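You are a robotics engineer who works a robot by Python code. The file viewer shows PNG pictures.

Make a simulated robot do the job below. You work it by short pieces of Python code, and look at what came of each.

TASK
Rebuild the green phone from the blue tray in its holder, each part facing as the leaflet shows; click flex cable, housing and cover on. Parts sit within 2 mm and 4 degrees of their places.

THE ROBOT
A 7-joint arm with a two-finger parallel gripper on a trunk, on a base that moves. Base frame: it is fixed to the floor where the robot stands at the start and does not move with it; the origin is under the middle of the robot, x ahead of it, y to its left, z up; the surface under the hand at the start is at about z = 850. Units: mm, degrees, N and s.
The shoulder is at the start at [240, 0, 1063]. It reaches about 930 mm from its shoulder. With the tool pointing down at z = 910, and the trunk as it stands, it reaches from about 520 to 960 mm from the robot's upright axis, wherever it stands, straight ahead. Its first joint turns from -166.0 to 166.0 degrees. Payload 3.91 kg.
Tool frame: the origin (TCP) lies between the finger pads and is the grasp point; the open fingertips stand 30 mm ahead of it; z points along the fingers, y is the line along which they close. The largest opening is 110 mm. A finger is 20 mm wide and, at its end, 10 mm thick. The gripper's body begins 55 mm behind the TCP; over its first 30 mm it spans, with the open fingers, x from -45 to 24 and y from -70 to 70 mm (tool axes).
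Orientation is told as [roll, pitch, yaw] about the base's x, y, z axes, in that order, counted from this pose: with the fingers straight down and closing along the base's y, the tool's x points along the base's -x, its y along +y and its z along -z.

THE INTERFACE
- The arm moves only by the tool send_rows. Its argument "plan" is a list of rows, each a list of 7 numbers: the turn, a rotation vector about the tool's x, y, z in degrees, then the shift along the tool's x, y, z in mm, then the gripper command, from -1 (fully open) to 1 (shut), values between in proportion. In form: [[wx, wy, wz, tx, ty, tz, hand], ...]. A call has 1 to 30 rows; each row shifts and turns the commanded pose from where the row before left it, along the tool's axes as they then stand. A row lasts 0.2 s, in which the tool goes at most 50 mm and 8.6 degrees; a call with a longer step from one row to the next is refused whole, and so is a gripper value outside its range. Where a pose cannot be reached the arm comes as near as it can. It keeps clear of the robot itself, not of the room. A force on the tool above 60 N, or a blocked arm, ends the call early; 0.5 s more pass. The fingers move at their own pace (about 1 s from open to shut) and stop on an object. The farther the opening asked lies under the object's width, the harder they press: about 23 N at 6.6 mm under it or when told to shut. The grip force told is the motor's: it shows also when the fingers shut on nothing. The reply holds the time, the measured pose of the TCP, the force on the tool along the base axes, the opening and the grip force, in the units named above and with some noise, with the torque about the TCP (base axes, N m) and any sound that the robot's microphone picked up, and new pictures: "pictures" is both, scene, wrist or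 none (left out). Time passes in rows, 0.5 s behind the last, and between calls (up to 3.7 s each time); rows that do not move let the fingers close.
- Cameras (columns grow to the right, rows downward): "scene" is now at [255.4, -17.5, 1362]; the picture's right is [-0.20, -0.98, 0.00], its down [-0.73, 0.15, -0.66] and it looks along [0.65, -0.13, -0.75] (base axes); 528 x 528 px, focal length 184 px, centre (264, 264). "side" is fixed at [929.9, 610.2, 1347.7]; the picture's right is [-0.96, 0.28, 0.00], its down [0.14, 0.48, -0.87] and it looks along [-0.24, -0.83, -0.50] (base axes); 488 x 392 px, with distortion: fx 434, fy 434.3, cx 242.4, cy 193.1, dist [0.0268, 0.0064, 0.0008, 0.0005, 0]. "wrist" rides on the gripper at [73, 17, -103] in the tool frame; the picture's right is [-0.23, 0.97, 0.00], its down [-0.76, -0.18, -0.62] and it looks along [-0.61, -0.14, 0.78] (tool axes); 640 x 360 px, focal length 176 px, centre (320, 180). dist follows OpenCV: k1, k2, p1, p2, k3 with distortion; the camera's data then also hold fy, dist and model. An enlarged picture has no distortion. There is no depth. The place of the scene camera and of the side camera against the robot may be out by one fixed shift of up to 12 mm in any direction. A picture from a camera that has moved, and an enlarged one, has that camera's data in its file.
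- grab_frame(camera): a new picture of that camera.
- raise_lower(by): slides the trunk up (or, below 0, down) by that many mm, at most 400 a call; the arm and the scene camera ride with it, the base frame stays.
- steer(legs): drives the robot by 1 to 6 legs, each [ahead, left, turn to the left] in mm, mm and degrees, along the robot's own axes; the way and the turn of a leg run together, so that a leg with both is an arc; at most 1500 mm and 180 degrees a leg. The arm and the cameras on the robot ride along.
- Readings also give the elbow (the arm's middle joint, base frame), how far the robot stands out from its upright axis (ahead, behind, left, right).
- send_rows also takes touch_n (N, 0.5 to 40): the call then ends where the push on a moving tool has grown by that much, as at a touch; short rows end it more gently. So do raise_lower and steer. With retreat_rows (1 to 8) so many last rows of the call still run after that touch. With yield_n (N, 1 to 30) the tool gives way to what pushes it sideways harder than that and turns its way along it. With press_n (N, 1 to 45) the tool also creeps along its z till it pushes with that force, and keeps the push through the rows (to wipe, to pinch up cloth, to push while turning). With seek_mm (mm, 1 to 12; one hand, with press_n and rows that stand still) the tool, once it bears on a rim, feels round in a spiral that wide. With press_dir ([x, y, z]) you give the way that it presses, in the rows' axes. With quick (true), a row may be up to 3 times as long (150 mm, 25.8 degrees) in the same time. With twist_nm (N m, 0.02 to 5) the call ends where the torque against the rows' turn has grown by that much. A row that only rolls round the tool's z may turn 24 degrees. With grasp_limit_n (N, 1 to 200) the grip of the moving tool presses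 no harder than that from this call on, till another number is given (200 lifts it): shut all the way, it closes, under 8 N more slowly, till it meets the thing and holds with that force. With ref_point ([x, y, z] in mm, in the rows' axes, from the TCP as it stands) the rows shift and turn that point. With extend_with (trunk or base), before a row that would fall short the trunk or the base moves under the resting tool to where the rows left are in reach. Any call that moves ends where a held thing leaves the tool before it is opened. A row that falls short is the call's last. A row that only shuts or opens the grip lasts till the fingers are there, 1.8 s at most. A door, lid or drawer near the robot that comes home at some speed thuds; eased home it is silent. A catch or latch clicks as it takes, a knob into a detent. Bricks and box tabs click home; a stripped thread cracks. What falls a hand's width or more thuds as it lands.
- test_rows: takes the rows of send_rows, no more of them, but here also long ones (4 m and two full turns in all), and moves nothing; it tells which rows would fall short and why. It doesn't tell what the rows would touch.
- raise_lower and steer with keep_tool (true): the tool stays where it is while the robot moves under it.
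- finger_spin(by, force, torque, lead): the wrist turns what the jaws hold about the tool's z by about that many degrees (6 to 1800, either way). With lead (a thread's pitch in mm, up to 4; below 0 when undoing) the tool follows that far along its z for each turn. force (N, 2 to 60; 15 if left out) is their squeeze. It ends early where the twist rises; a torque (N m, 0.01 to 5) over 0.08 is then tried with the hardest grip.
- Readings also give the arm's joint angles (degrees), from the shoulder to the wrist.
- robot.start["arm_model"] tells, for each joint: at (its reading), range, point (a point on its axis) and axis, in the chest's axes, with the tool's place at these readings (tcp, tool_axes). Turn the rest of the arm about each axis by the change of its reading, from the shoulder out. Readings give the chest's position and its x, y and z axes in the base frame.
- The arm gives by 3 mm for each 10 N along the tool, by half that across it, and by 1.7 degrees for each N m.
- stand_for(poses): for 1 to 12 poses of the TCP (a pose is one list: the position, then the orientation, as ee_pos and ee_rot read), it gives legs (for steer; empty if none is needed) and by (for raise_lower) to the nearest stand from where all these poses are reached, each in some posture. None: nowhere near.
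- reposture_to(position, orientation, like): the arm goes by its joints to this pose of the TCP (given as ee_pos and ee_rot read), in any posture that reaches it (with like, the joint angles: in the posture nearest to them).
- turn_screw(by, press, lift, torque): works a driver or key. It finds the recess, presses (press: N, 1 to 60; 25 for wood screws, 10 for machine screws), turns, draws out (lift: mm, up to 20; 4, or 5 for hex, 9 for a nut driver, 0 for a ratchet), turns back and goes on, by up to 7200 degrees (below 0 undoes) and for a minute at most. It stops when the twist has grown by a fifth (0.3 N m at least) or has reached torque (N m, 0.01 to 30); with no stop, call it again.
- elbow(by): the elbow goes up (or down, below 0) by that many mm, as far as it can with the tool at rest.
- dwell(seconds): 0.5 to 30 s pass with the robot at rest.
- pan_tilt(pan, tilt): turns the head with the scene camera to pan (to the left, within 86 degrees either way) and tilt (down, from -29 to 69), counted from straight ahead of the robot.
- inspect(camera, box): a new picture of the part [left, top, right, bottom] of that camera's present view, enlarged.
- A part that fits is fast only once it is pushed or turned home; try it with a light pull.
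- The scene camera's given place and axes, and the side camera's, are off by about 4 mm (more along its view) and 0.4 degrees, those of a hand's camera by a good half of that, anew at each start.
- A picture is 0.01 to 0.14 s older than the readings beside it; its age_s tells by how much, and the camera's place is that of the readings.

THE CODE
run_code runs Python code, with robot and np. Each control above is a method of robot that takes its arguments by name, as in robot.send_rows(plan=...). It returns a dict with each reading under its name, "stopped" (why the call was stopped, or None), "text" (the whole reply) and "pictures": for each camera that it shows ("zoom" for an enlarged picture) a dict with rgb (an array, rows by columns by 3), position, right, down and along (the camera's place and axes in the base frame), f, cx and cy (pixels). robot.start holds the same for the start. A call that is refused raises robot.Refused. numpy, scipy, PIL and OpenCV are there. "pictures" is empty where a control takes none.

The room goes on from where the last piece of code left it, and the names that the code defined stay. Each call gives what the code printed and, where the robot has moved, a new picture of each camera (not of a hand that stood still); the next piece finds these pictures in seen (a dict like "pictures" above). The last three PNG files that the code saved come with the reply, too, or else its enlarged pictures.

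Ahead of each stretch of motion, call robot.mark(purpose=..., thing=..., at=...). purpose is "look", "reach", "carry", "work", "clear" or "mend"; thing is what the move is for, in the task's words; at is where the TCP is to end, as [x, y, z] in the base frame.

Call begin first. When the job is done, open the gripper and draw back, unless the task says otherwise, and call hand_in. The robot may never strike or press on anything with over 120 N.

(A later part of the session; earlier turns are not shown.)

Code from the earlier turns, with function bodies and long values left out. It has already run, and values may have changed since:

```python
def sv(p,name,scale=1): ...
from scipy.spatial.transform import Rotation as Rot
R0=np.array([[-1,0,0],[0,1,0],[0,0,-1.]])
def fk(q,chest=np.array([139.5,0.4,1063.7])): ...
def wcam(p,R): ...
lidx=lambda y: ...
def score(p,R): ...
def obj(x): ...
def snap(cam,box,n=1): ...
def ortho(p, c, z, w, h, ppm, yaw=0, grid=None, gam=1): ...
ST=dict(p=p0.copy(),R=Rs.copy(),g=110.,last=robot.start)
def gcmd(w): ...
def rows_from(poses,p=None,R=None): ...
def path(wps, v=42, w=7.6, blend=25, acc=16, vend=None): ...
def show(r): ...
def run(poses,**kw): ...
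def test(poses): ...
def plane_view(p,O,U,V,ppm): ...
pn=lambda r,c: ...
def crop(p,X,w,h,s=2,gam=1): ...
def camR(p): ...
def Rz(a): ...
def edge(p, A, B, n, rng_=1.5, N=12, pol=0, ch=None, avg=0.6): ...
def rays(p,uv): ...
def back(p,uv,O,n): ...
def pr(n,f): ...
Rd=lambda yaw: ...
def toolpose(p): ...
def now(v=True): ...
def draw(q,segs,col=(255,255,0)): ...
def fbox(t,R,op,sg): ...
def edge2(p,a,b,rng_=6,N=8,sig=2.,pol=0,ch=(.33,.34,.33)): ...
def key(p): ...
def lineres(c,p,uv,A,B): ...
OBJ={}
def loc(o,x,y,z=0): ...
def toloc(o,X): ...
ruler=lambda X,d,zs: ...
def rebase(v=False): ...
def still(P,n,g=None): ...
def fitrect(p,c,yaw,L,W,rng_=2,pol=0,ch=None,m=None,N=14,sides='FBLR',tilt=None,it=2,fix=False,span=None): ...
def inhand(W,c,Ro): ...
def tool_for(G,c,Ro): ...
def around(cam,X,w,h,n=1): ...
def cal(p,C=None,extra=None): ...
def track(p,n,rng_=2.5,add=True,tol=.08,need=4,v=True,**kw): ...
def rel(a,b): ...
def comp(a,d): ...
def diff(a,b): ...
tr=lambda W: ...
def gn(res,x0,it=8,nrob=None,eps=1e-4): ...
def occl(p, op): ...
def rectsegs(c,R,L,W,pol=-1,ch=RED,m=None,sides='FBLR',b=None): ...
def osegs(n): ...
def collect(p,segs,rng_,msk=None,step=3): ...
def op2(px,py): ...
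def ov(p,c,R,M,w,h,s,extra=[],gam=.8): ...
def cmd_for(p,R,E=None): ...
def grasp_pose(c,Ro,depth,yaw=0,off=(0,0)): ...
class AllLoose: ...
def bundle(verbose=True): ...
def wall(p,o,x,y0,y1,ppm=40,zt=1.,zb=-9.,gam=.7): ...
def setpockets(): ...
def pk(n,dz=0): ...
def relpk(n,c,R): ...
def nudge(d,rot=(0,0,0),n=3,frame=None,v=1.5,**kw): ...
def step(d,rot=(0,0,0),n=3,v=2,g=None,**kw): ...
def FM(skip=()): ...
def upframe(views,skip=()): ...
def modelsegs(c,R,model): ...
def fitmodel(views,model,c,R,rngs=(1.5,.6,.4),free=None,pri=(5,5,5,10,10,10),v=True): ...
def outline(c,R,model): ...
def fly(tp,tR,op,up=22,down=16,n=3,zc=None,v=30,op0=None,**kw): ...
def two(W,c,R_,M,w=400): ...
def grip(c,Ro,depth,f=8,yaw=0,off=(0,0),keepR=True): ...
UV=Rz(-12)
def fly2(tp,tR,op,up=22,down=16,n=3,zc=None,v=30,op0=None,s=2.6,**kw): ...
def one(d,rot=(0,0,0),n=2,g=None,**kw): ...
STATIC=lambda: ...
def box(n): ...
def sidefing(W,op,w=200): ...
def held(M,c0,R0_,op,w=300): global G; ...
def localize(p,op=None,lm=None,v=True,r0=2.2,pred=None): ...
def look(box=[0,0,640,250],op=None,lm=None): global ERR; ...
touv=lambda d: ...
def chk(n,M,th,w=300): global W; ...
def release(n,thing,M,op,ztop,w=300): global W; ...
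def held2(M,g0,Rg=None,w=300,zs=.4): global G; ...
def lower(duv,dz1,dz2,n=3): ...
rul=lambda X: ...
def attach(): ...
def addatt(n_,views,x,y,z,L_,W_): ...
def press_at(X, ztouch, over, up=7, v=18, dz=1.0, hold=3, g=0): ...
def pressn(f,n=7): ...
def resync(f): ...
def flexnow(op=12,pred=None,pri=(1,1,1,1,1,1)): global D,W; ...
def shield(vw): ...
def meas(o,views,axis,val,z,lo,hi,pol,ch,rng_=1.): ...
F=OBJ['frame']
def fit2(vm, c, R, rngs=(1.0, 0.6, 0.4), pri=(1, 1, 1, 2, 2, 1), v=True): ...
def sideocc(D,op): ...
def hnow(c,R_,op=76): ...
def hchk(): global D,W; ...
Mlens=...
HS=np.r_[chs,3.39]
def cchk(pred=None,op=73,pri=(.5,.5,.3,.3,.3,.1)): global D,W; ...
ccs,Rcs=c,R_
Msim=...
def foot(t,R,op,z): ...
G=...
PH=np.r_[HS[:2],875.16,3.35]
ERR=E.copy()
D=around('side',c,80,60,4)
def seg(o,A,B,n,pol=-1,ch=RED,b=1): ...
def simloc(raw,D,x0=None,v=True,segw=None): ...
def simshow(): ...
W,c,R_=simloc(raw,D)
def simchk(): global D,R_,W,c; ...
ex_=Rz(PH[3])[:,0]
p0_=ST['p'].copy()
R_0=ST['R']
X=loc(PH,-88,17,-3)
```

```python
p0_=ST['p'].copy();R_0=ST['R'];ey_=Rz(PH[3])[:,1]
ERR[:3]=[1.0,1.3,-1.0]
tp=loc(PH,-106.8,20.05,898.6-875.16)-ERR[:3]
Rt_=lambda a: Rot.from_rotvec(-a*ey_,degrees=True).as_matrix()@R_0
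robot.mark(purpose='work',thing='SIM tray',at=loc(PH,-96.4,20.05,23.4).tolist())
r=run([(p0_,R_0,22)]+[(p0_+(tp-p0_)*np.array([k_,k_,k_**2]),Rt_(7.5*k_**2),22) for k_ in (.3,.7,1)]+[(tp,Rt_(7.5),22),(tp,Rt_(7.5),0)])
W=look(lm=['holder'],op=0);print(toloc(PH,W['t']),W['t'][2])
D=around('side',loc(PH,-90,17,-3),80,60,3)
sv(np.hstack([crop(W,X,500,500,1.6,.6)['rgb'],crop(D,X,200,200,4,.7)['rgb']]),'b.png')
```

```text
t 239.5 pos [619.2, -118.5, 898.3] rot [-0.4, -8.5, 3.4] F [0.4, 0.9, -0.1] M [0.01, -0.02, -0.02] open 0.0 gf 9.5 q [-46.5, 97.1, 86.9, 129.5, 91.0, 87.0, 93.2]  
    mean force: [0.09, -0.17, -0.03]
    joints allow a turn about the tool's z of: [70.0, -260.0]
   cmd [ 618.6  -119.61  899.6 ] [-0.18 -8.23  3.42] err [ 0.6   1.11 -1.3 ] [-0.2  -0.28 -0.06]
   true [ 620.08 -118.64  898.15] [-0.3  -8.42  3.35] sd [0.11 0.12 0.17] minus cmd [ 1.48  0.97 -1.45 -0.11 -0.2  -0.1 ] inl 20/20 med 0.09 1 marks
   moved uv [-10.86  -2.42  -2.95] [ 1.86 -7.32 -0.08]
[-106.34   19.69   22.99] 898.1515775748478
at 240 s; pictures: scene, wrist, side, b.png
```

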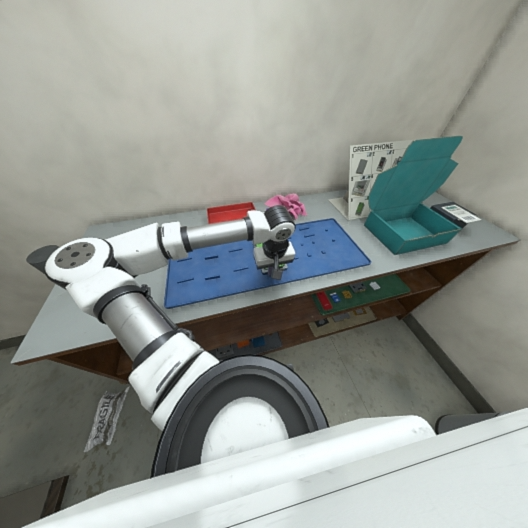

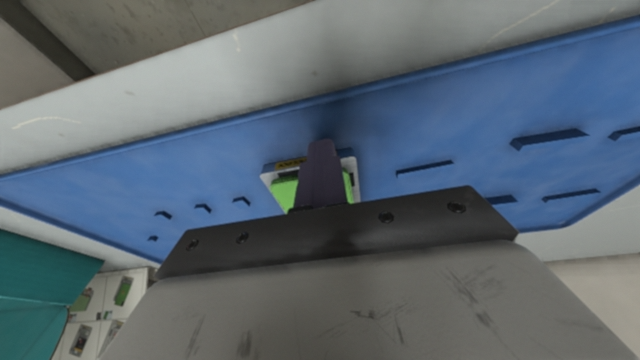

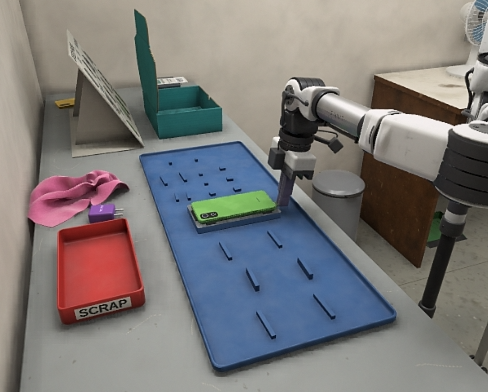

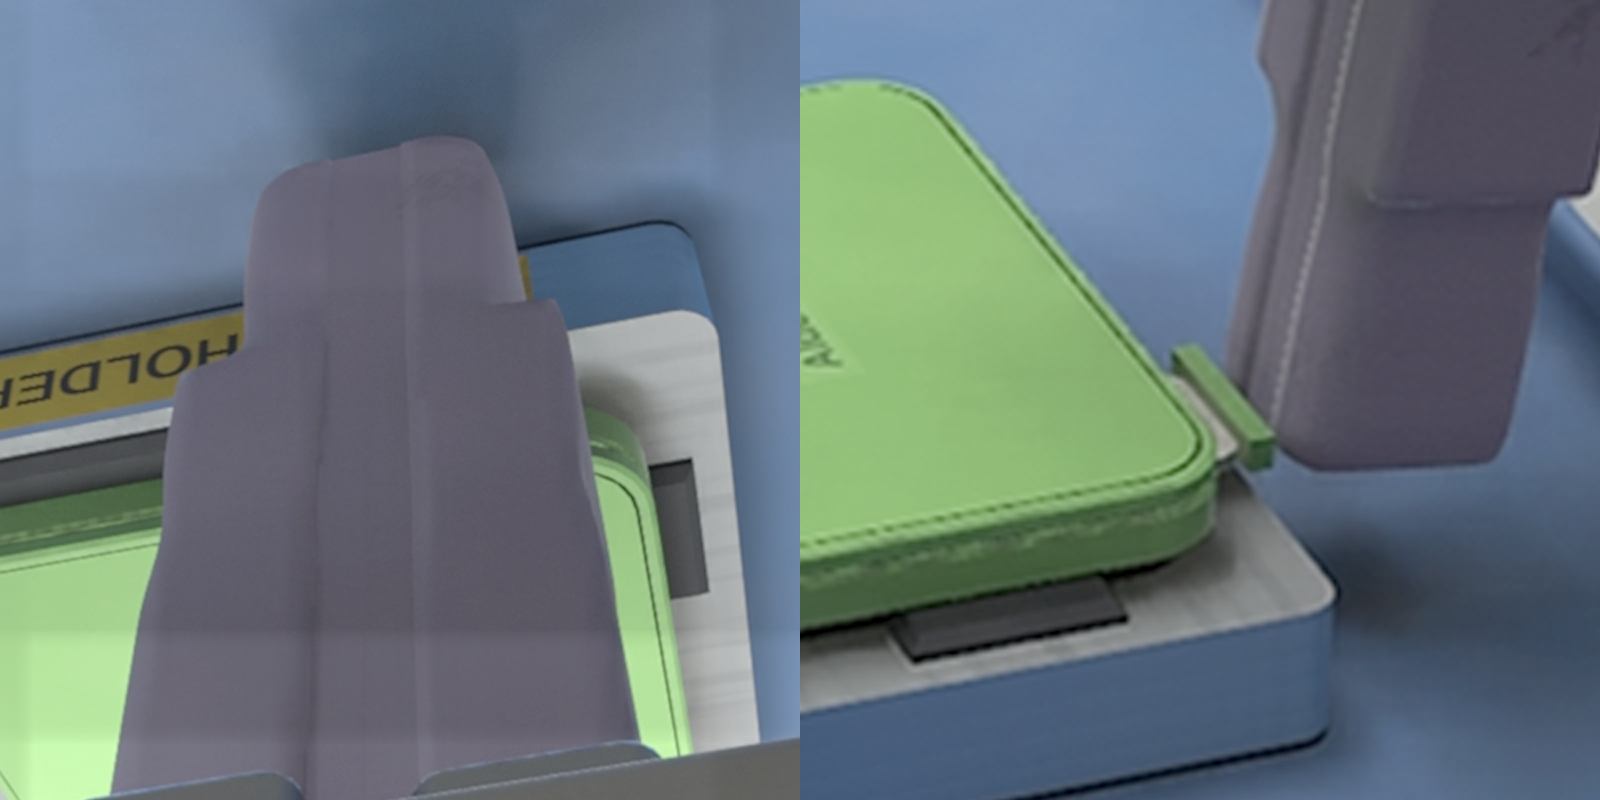

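```python
p0_=ST['p'].copy();R_0=ST['R']
r=run(still([(p0_+ex_*d_,R_0,0) for d_ in (2.5,5,7.5,9,10,11)],2),touch_n=3)
W=look(lm=['holder'],op=0);print(toloc(PH,W['t']),W['t'][2])
D=around('side',loc(PH,-90,17,-3),80,60,3)
sv(np.hstack([crop(W,X,500,500,1.6,.6)['rgb'],crop(D,X,200,200,4,.7)['rgb']]),'b.png')
```

```text
t 241.3 pos [630.1, -117.5, 897.4] rot [-0.3, -8.5, 3.3] F [-1.0, -0.6, 0.2] M [0.01, 0.04, -0.01] open 0.0 gf 9.5 q [-46.1, 97.0, 87.1, 127.7, 91.0, 86.9, 94.7]  
    mean force: [-1.39, -0.13, 0.11]
    joints allow a turn about the tool's z of: [70.0, -270.0]
   cmd [ 629.58 -118.96  899.6 ] [-0.18 -8.23  3.42] err [ 0.52  1.46 -2.2 ] [-0.1  -0.28 -0.14]
   true [ 630.2  -118.28  898.17] [-0.28 -8.4   3.34] sd [0.09 0.11 0.15] minus cmd [ 0.62  0.68 -1.43 -0.09 -0.17 -0.1 ] inl 24/24 med 0.06 1 marks
   moved uv [9.83 2.46 0.02] [ 0.01  0.03 -0.  ]
[-96.21  19.45  23.01] 898.168568877312
at 241 s; pictures: scene, wrist, side, b.png
```

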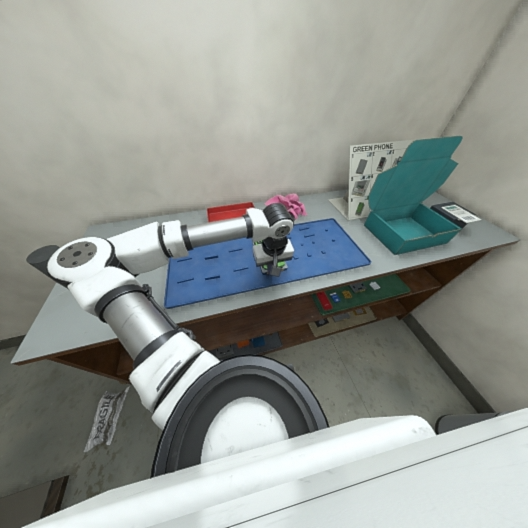

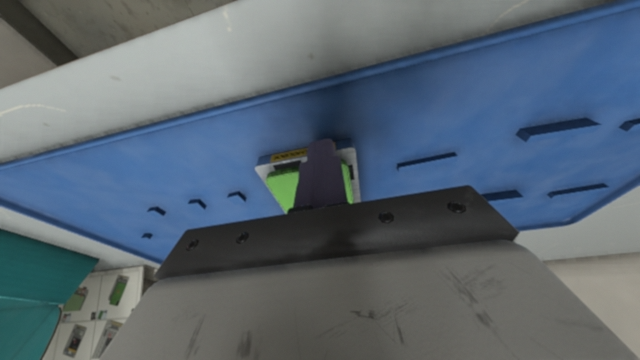

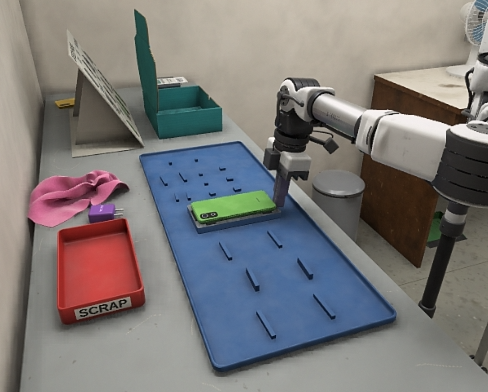

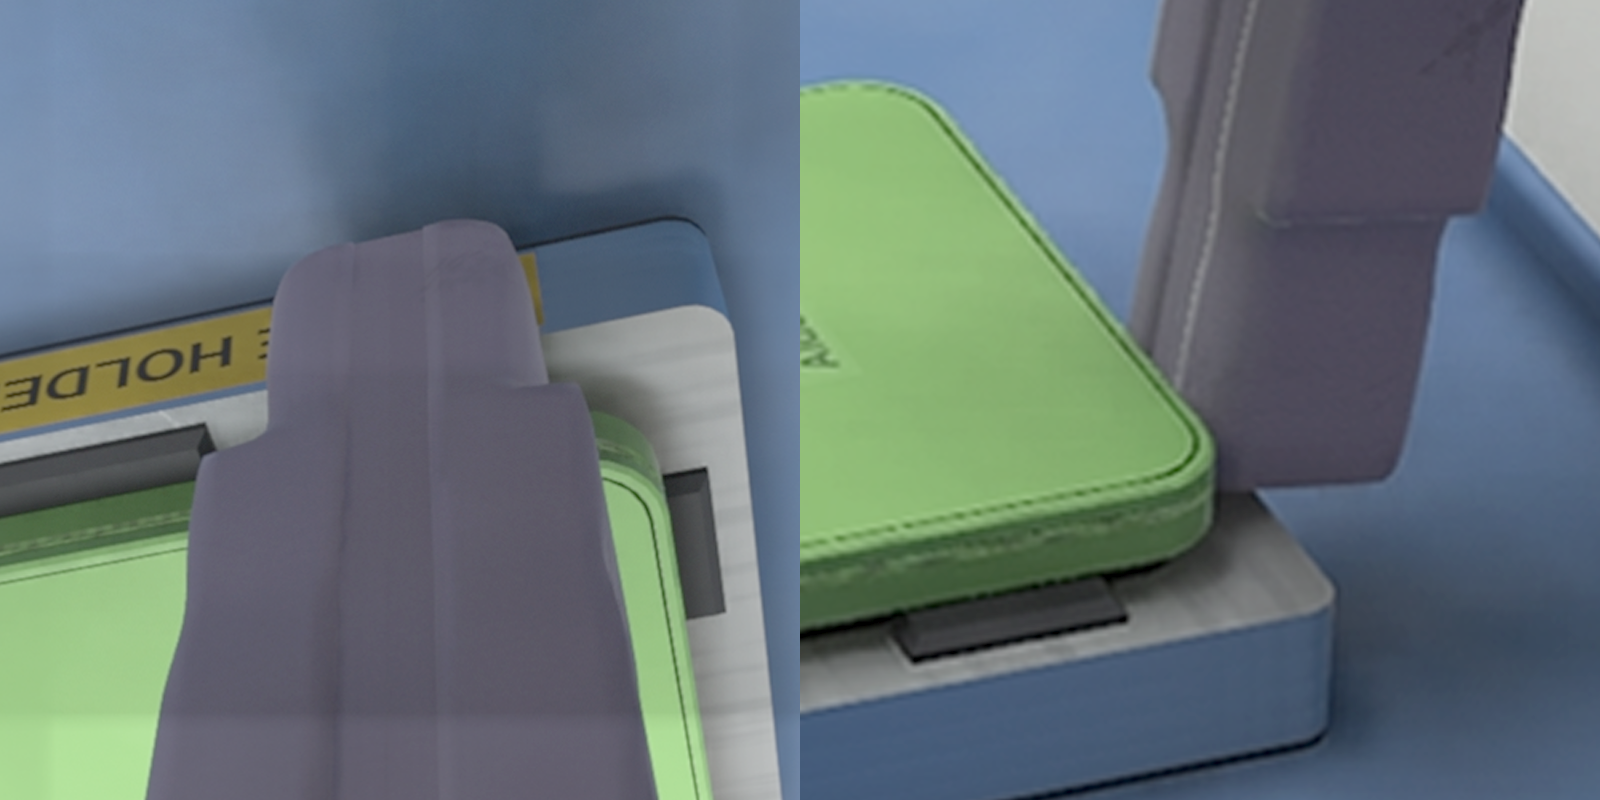

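```python
Dprev=D
r=run(still([(ST['p']+ex_*1.3,R_0,0)],3),touch_n=7)
W=look(lm=['holder'],op=0);print(toloc(PH,W['t']),W['t'][2])
D=around('side',OBJ['frame'][:3],125,70,2)
c,R_=fit2([(D,None,Mlens)],ccs+[0,0,.15],Rcs,pri=(1,.05,1,.01,.01,.05));print('cover',toloc(HS,c))
sv(crop(D,F[:3]-[10,0,0],680,300,2.35,.9)['rgb'],'b.png')
```

```text
t 242.3 pos [630.4, -117.0, 897.6] rot [-0.3, -8.1, 3.3] F [-5.8, -0.6, 0.1] M [0.01, 0.11, 0.03] open 0.0 gf 9.6 q [-46.2, 97.0, 87.1, 127.4, 90.8, 87.0, 95.1]  
    mean force: [-4.82, -0.44, -0.69]
    joints allow a turn about the tool's z of: [70.0, -270.0]
   cmd [ 630.88 -118.89  899.6 ] [-0.18 -8.23  3.42] err [-0.48  1.89 -2.  ] [-0.12  0.12 -0.14]
   true [ 630.67 -117.57  897.92] [-0.35 -8.09  3.18] sd [0.09 0.11 0.15] minus cmd [-0.2   1.32 -1.68 -0.17  0.13 -0.27] inl 24/24 med 0.10 1 marks
   moved uv [ 0.31  0.8  -0.25] [-0.14  0.28 -0.17]
[-95.7   20.14  22.76] 897.9209660195731
   part [ 727.89 -131.97  878.07] rpy [-0.08 -0.15  3.48] sd [0.04 0.05 0.05 0.01 0.01 0.05] inl 186/186 med 0.23
cover [0.51 0.09 1.21]
at 242 s; pictures: scene, wrist, side, b.png
```

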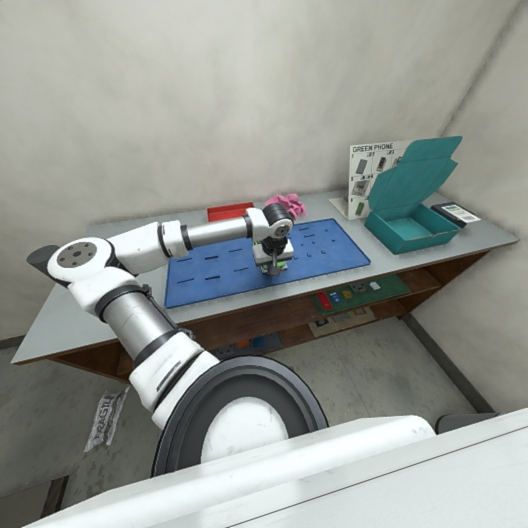

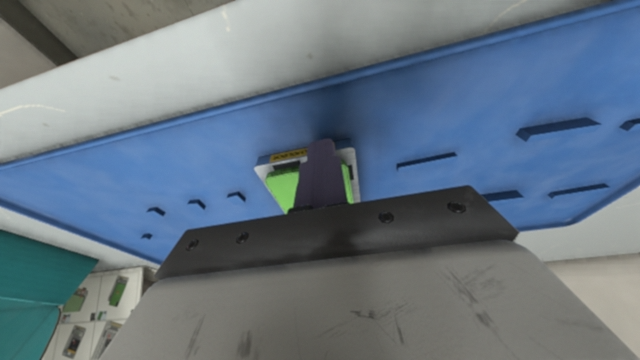

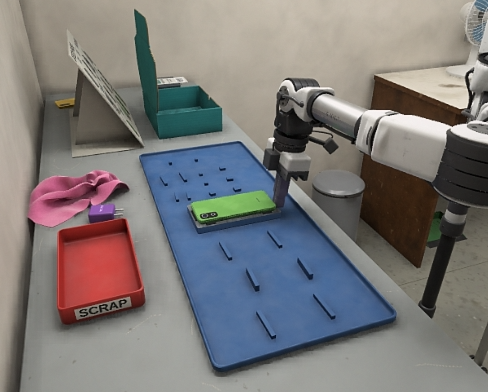

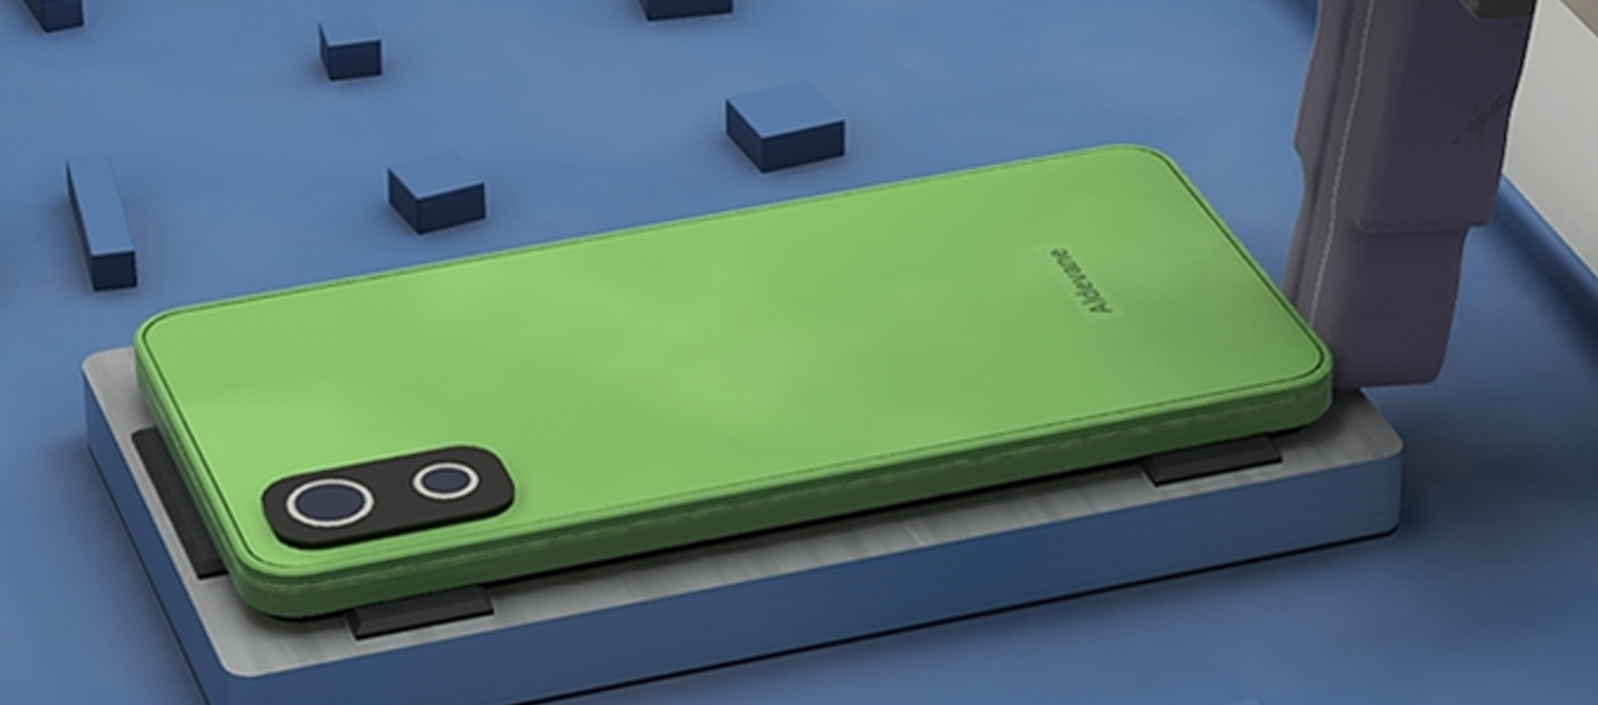

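```python
p0_=ST['p'].copy()
robot.mark(purpose='clear',thing='SIM tray',at=(p0_-ex_*16+[0,0,2]).tolist())
r=run(still([(p0_-ex_*3,R_0,0),(p0_-ex_*8+[0,0,1],R_0,12),(p0_-ex_*13+[0,0,2],R_0,28),(p0_-ex_*16+[0,0,2],R_0,40)],4))
W=look(lm=['holder']);PH2=PH.copy();PH2[:3]=loc(PH,.46,0,0)
D=around('side',loc(PH,-90,17,-3),80,60,3)
cap=lambda x: np.array([loc(PH2,x,y,z) for y,z in ((11.6,-.95),(28.5,-.95),(28.5,-4.15),(11.6,-4.15),(11.6,-.95))])
X=loc(PH2,-83,20,-2)
sv(np.hstack([crop(W,X,200,200,4,.6)['rgb'],draw(crop(W,X,200,200,4,.6),[cap(-83.1)],(255,0,0))]),'a.png')
sv(np.vstack([wall(W,PH2,-83.1,36,4,ppm=40,zt=4,zb=-8,gam=.6)]),'b.png')
sv(crop(D,X,200,200,4,.7)['rgb'],'c.png')
```

```text
t 244.0 pos [616.9, -118.0, 900.2] rot [-0.3, -8.1, 3.3] F [-0.7, -0.4, 1.0] M [0.02, -0.01, 0.01] open 39.7 gf 0.1 q [-46.6, 97.3, 86.6, 129.9, 90.3, 87.1, 93.0]  
    mean force: [-0.21, 0.09, 0.28]
    joints allow a turn about the tool's z of: [70.0, -260.0]
   cmd [ 614.9  -119.82  901.6 ] [-0.18 -8.23  3.42] err [ 2.    1.82 -1.4 ] [-0.12  0.12 -0.14]
   true [ 615.93 -118.63  900.01] [-0.3  -8.09  3.29] sd [0.47 0.7  0.53] minus cmd [ 1.03  1.19 -1.59 -0.13  0.14 -0.15] inl 10/10 med 0.05 1 marks
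   moved uv [-14.2   -4.11   2.09] [0.04 0.02 0.12]
at 244 s; pictures: scene, wrist, side, a.png, b.png, c.png
```

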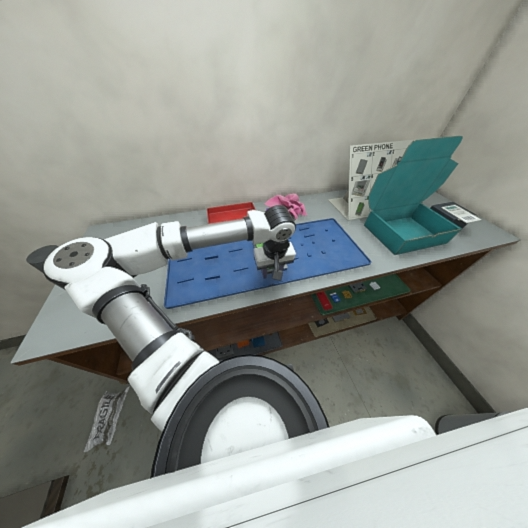

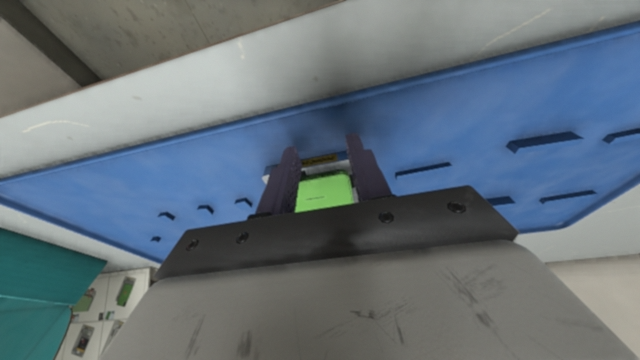

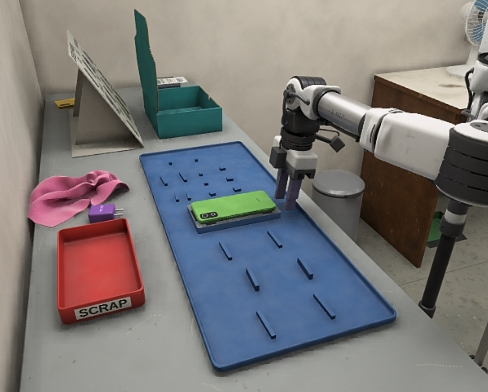

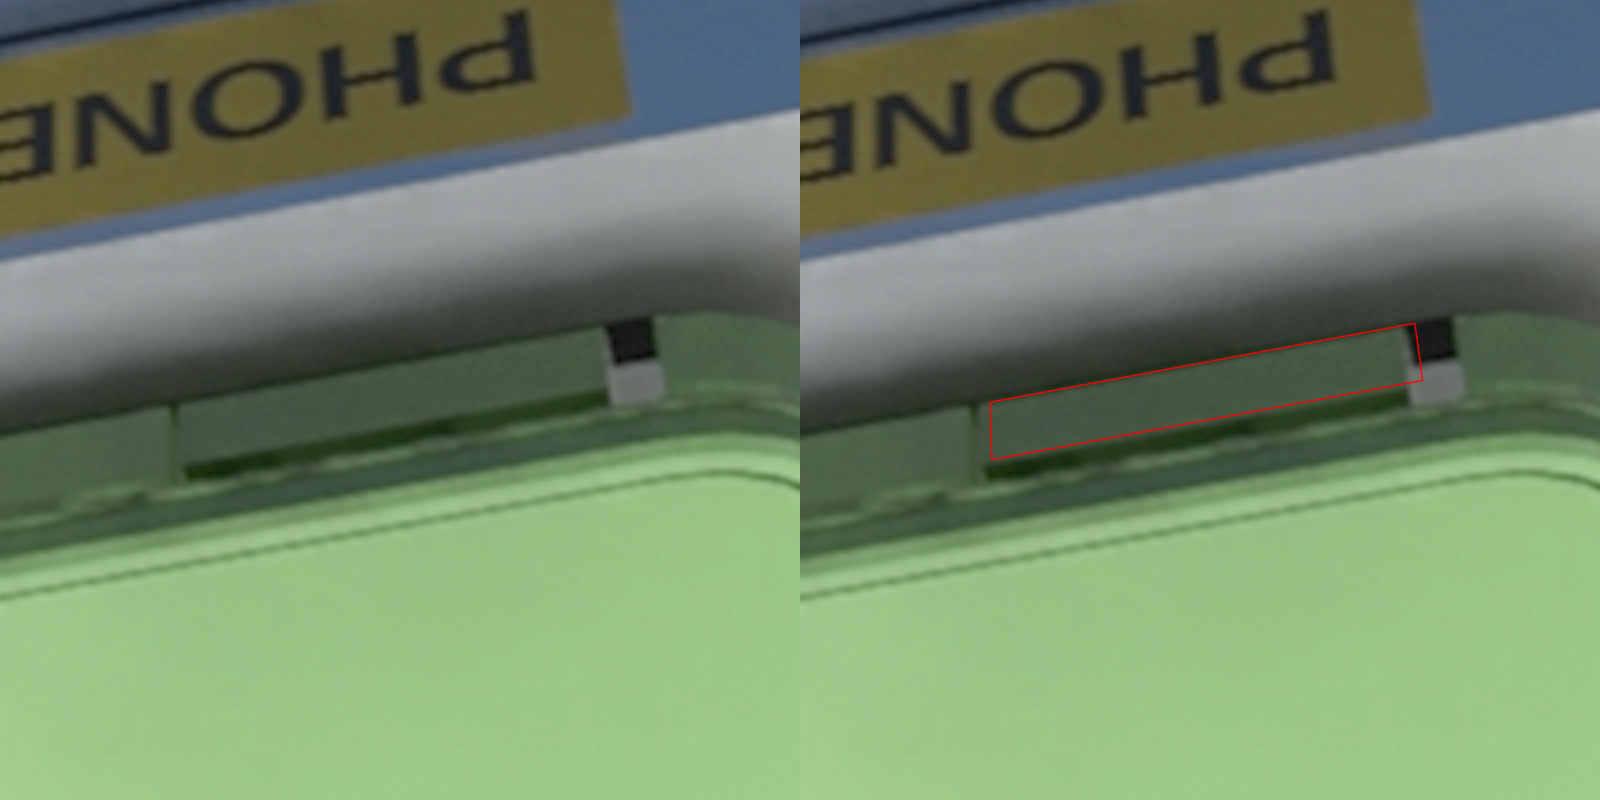

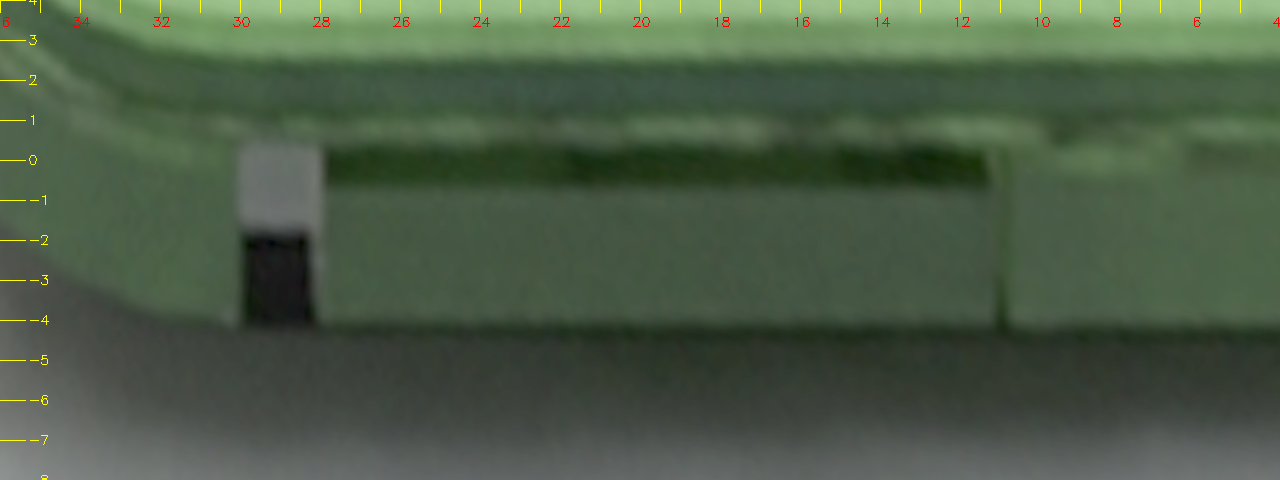

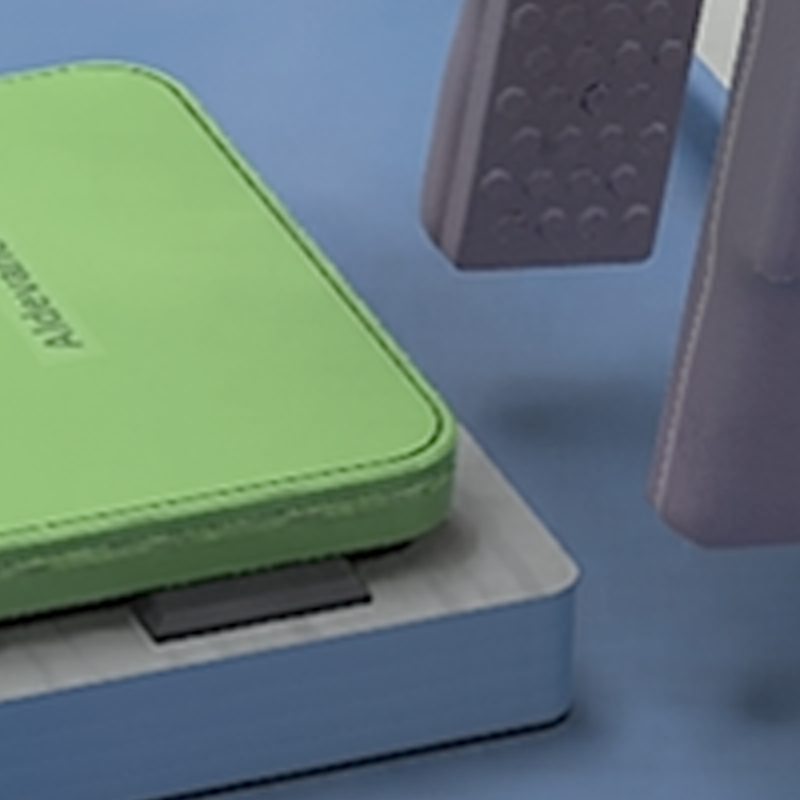

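```python
tp=np.array([575,-125,1010.])
robot.mark(purpose='clear',thing='green phone',at=tp.tolist())
P_=still(path([(tp,Rz(3.4)@R0,110)],v=32,acc=10),3);test(P_);run(P_)
D=around('side',OBJ['frame'][:3],125,70,2)
c,R_=fit2([(D,None,Mlens)],ccs+[.4,0,.15],Rcs,pri=(1,.05,1,.01,.01,.05));print('cover in holder',toloc(OBJ['holder'],c))
H_=OBJ['holder'];fitmodel([(D,None)],[dict(x=0,y=0,z=0,L=H_[4],W=H_[5],sides='FBL')],H_[:3],Rz(H_[3]),pri=(1,1,.01,.01,.01,1));print(H_)
sv(crop(D,F[:3],640,300,2.5,.9)['rgb'],'a.png')
C=around('scene',OBJ['frame'][:3],80,80,3);sv(crop(C,F[:3],400,400,2.5,.8)['rgb'],'b.png')
sv(np.hstack([robot.start['pictures']['side']['rgb'],robot.grab_frame(camera='side')['pictures']['side']['rgb']]),'c.png')
```

```text
11 rows: every row is in reach
t 246.3 pos [574.6, -122.8, 1008.2] rot [-0.2, -0.2, 3.3] F [0.0, -0.2, 0.8] M [-0.01, 0.0, -0.01] open 108.6 gf 0.1 q [-46.2, 103.4, 71.0, 126.5, 68.0, 96.4, 92.9]  
    mean force: [0.26, 0.28, 0.25]
    joints allow a turn about the tool's z of: [80.0, -270.0]
   cmd [ 575. -125. 1010.] [0.  0.  3.4] err [-0.4  2.2 -1.8] [-0.19 -0.21 -0.1 ]
   part [ 727.87 -131.97  878.07] rpy [-0.08 -0.15  3.49] sd [0.04 0.05 0.05 0.01 0.01 0.05] inl 180/180 med 0.22
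cover in holder [ 0.49 -0.38  9.84]
   part [ 727.4  -131.64  868.23] rpy [-0.    0.    3.21] sd [0.03 0.06 0.01 0.01 0.01 0.06] inl 72/72 med 0.18
[ 727.35 -131.62  868.23    3.24  178.22   92.07]
at 246 s; pictures: scene, wrist, side, a.png, b.png, c.png
```

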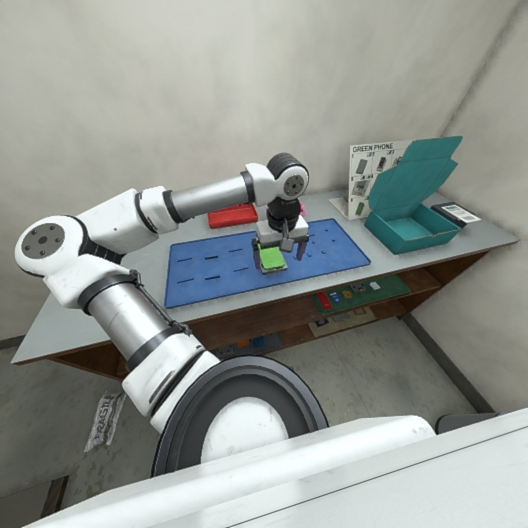

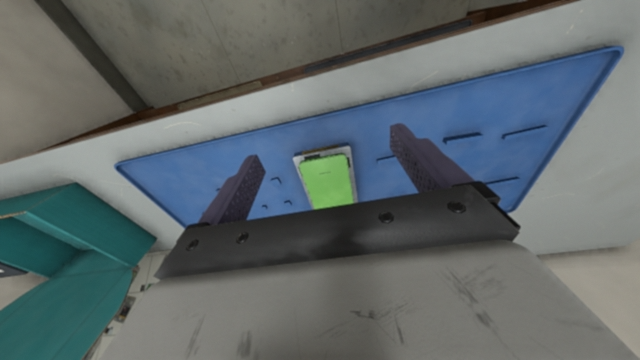

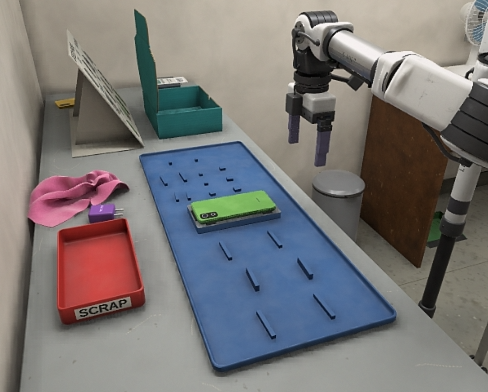

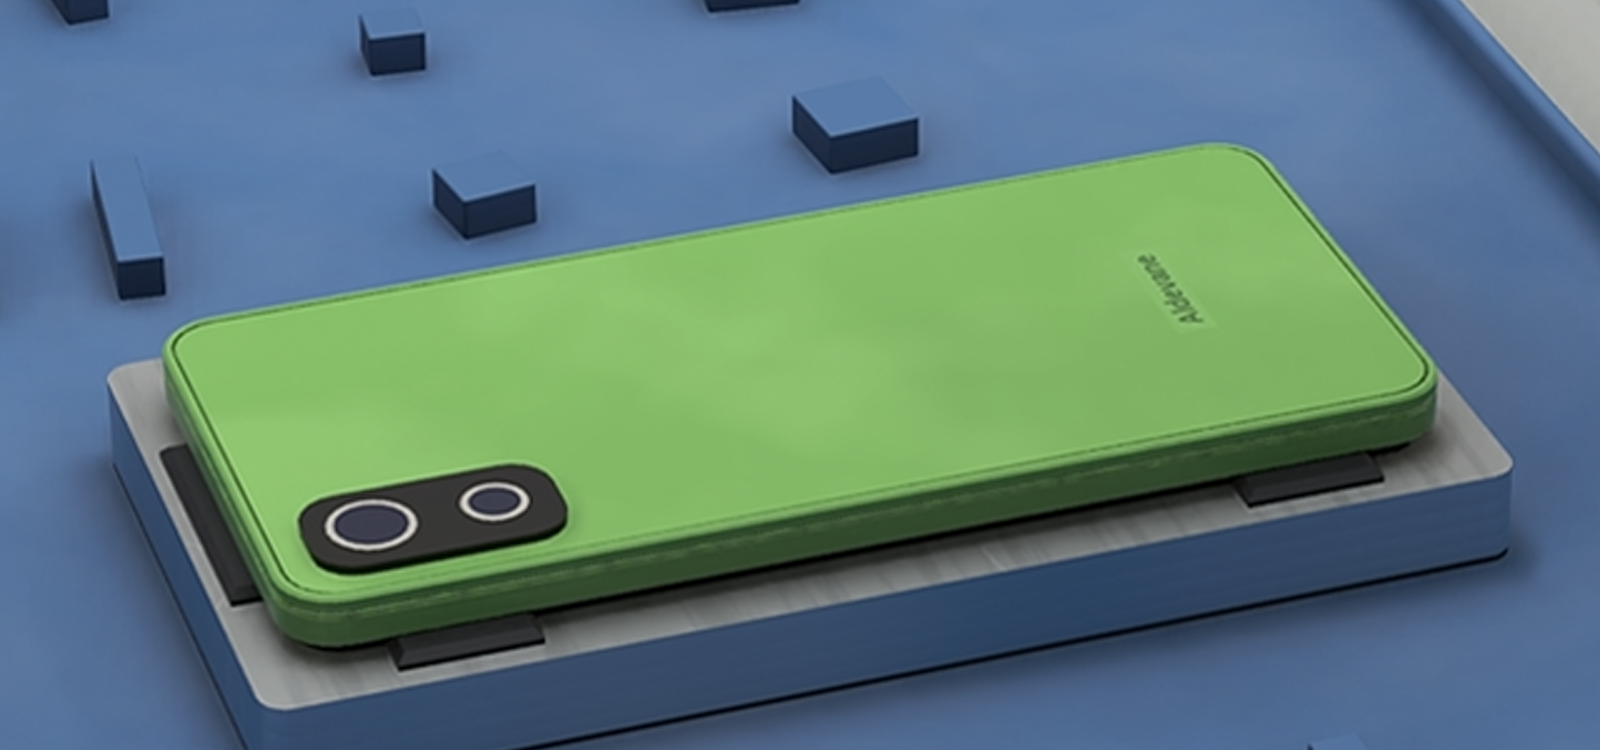

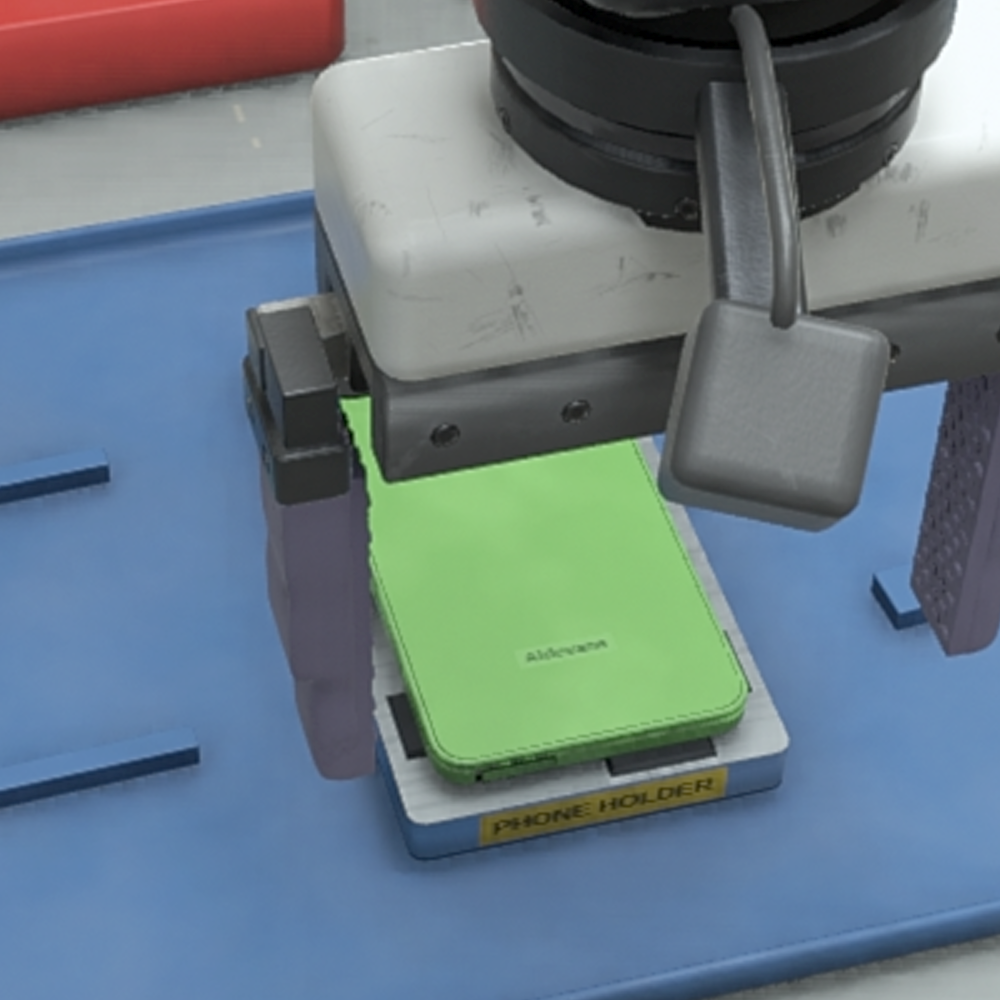

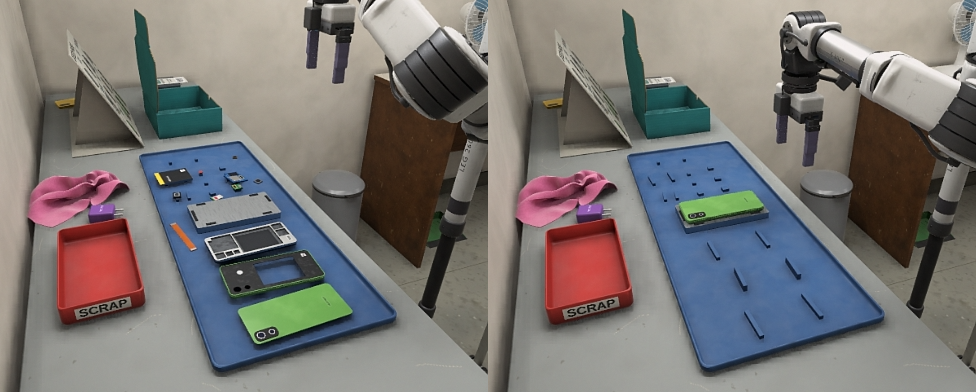

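Request:
hand_in()

```text
Handed in.
```

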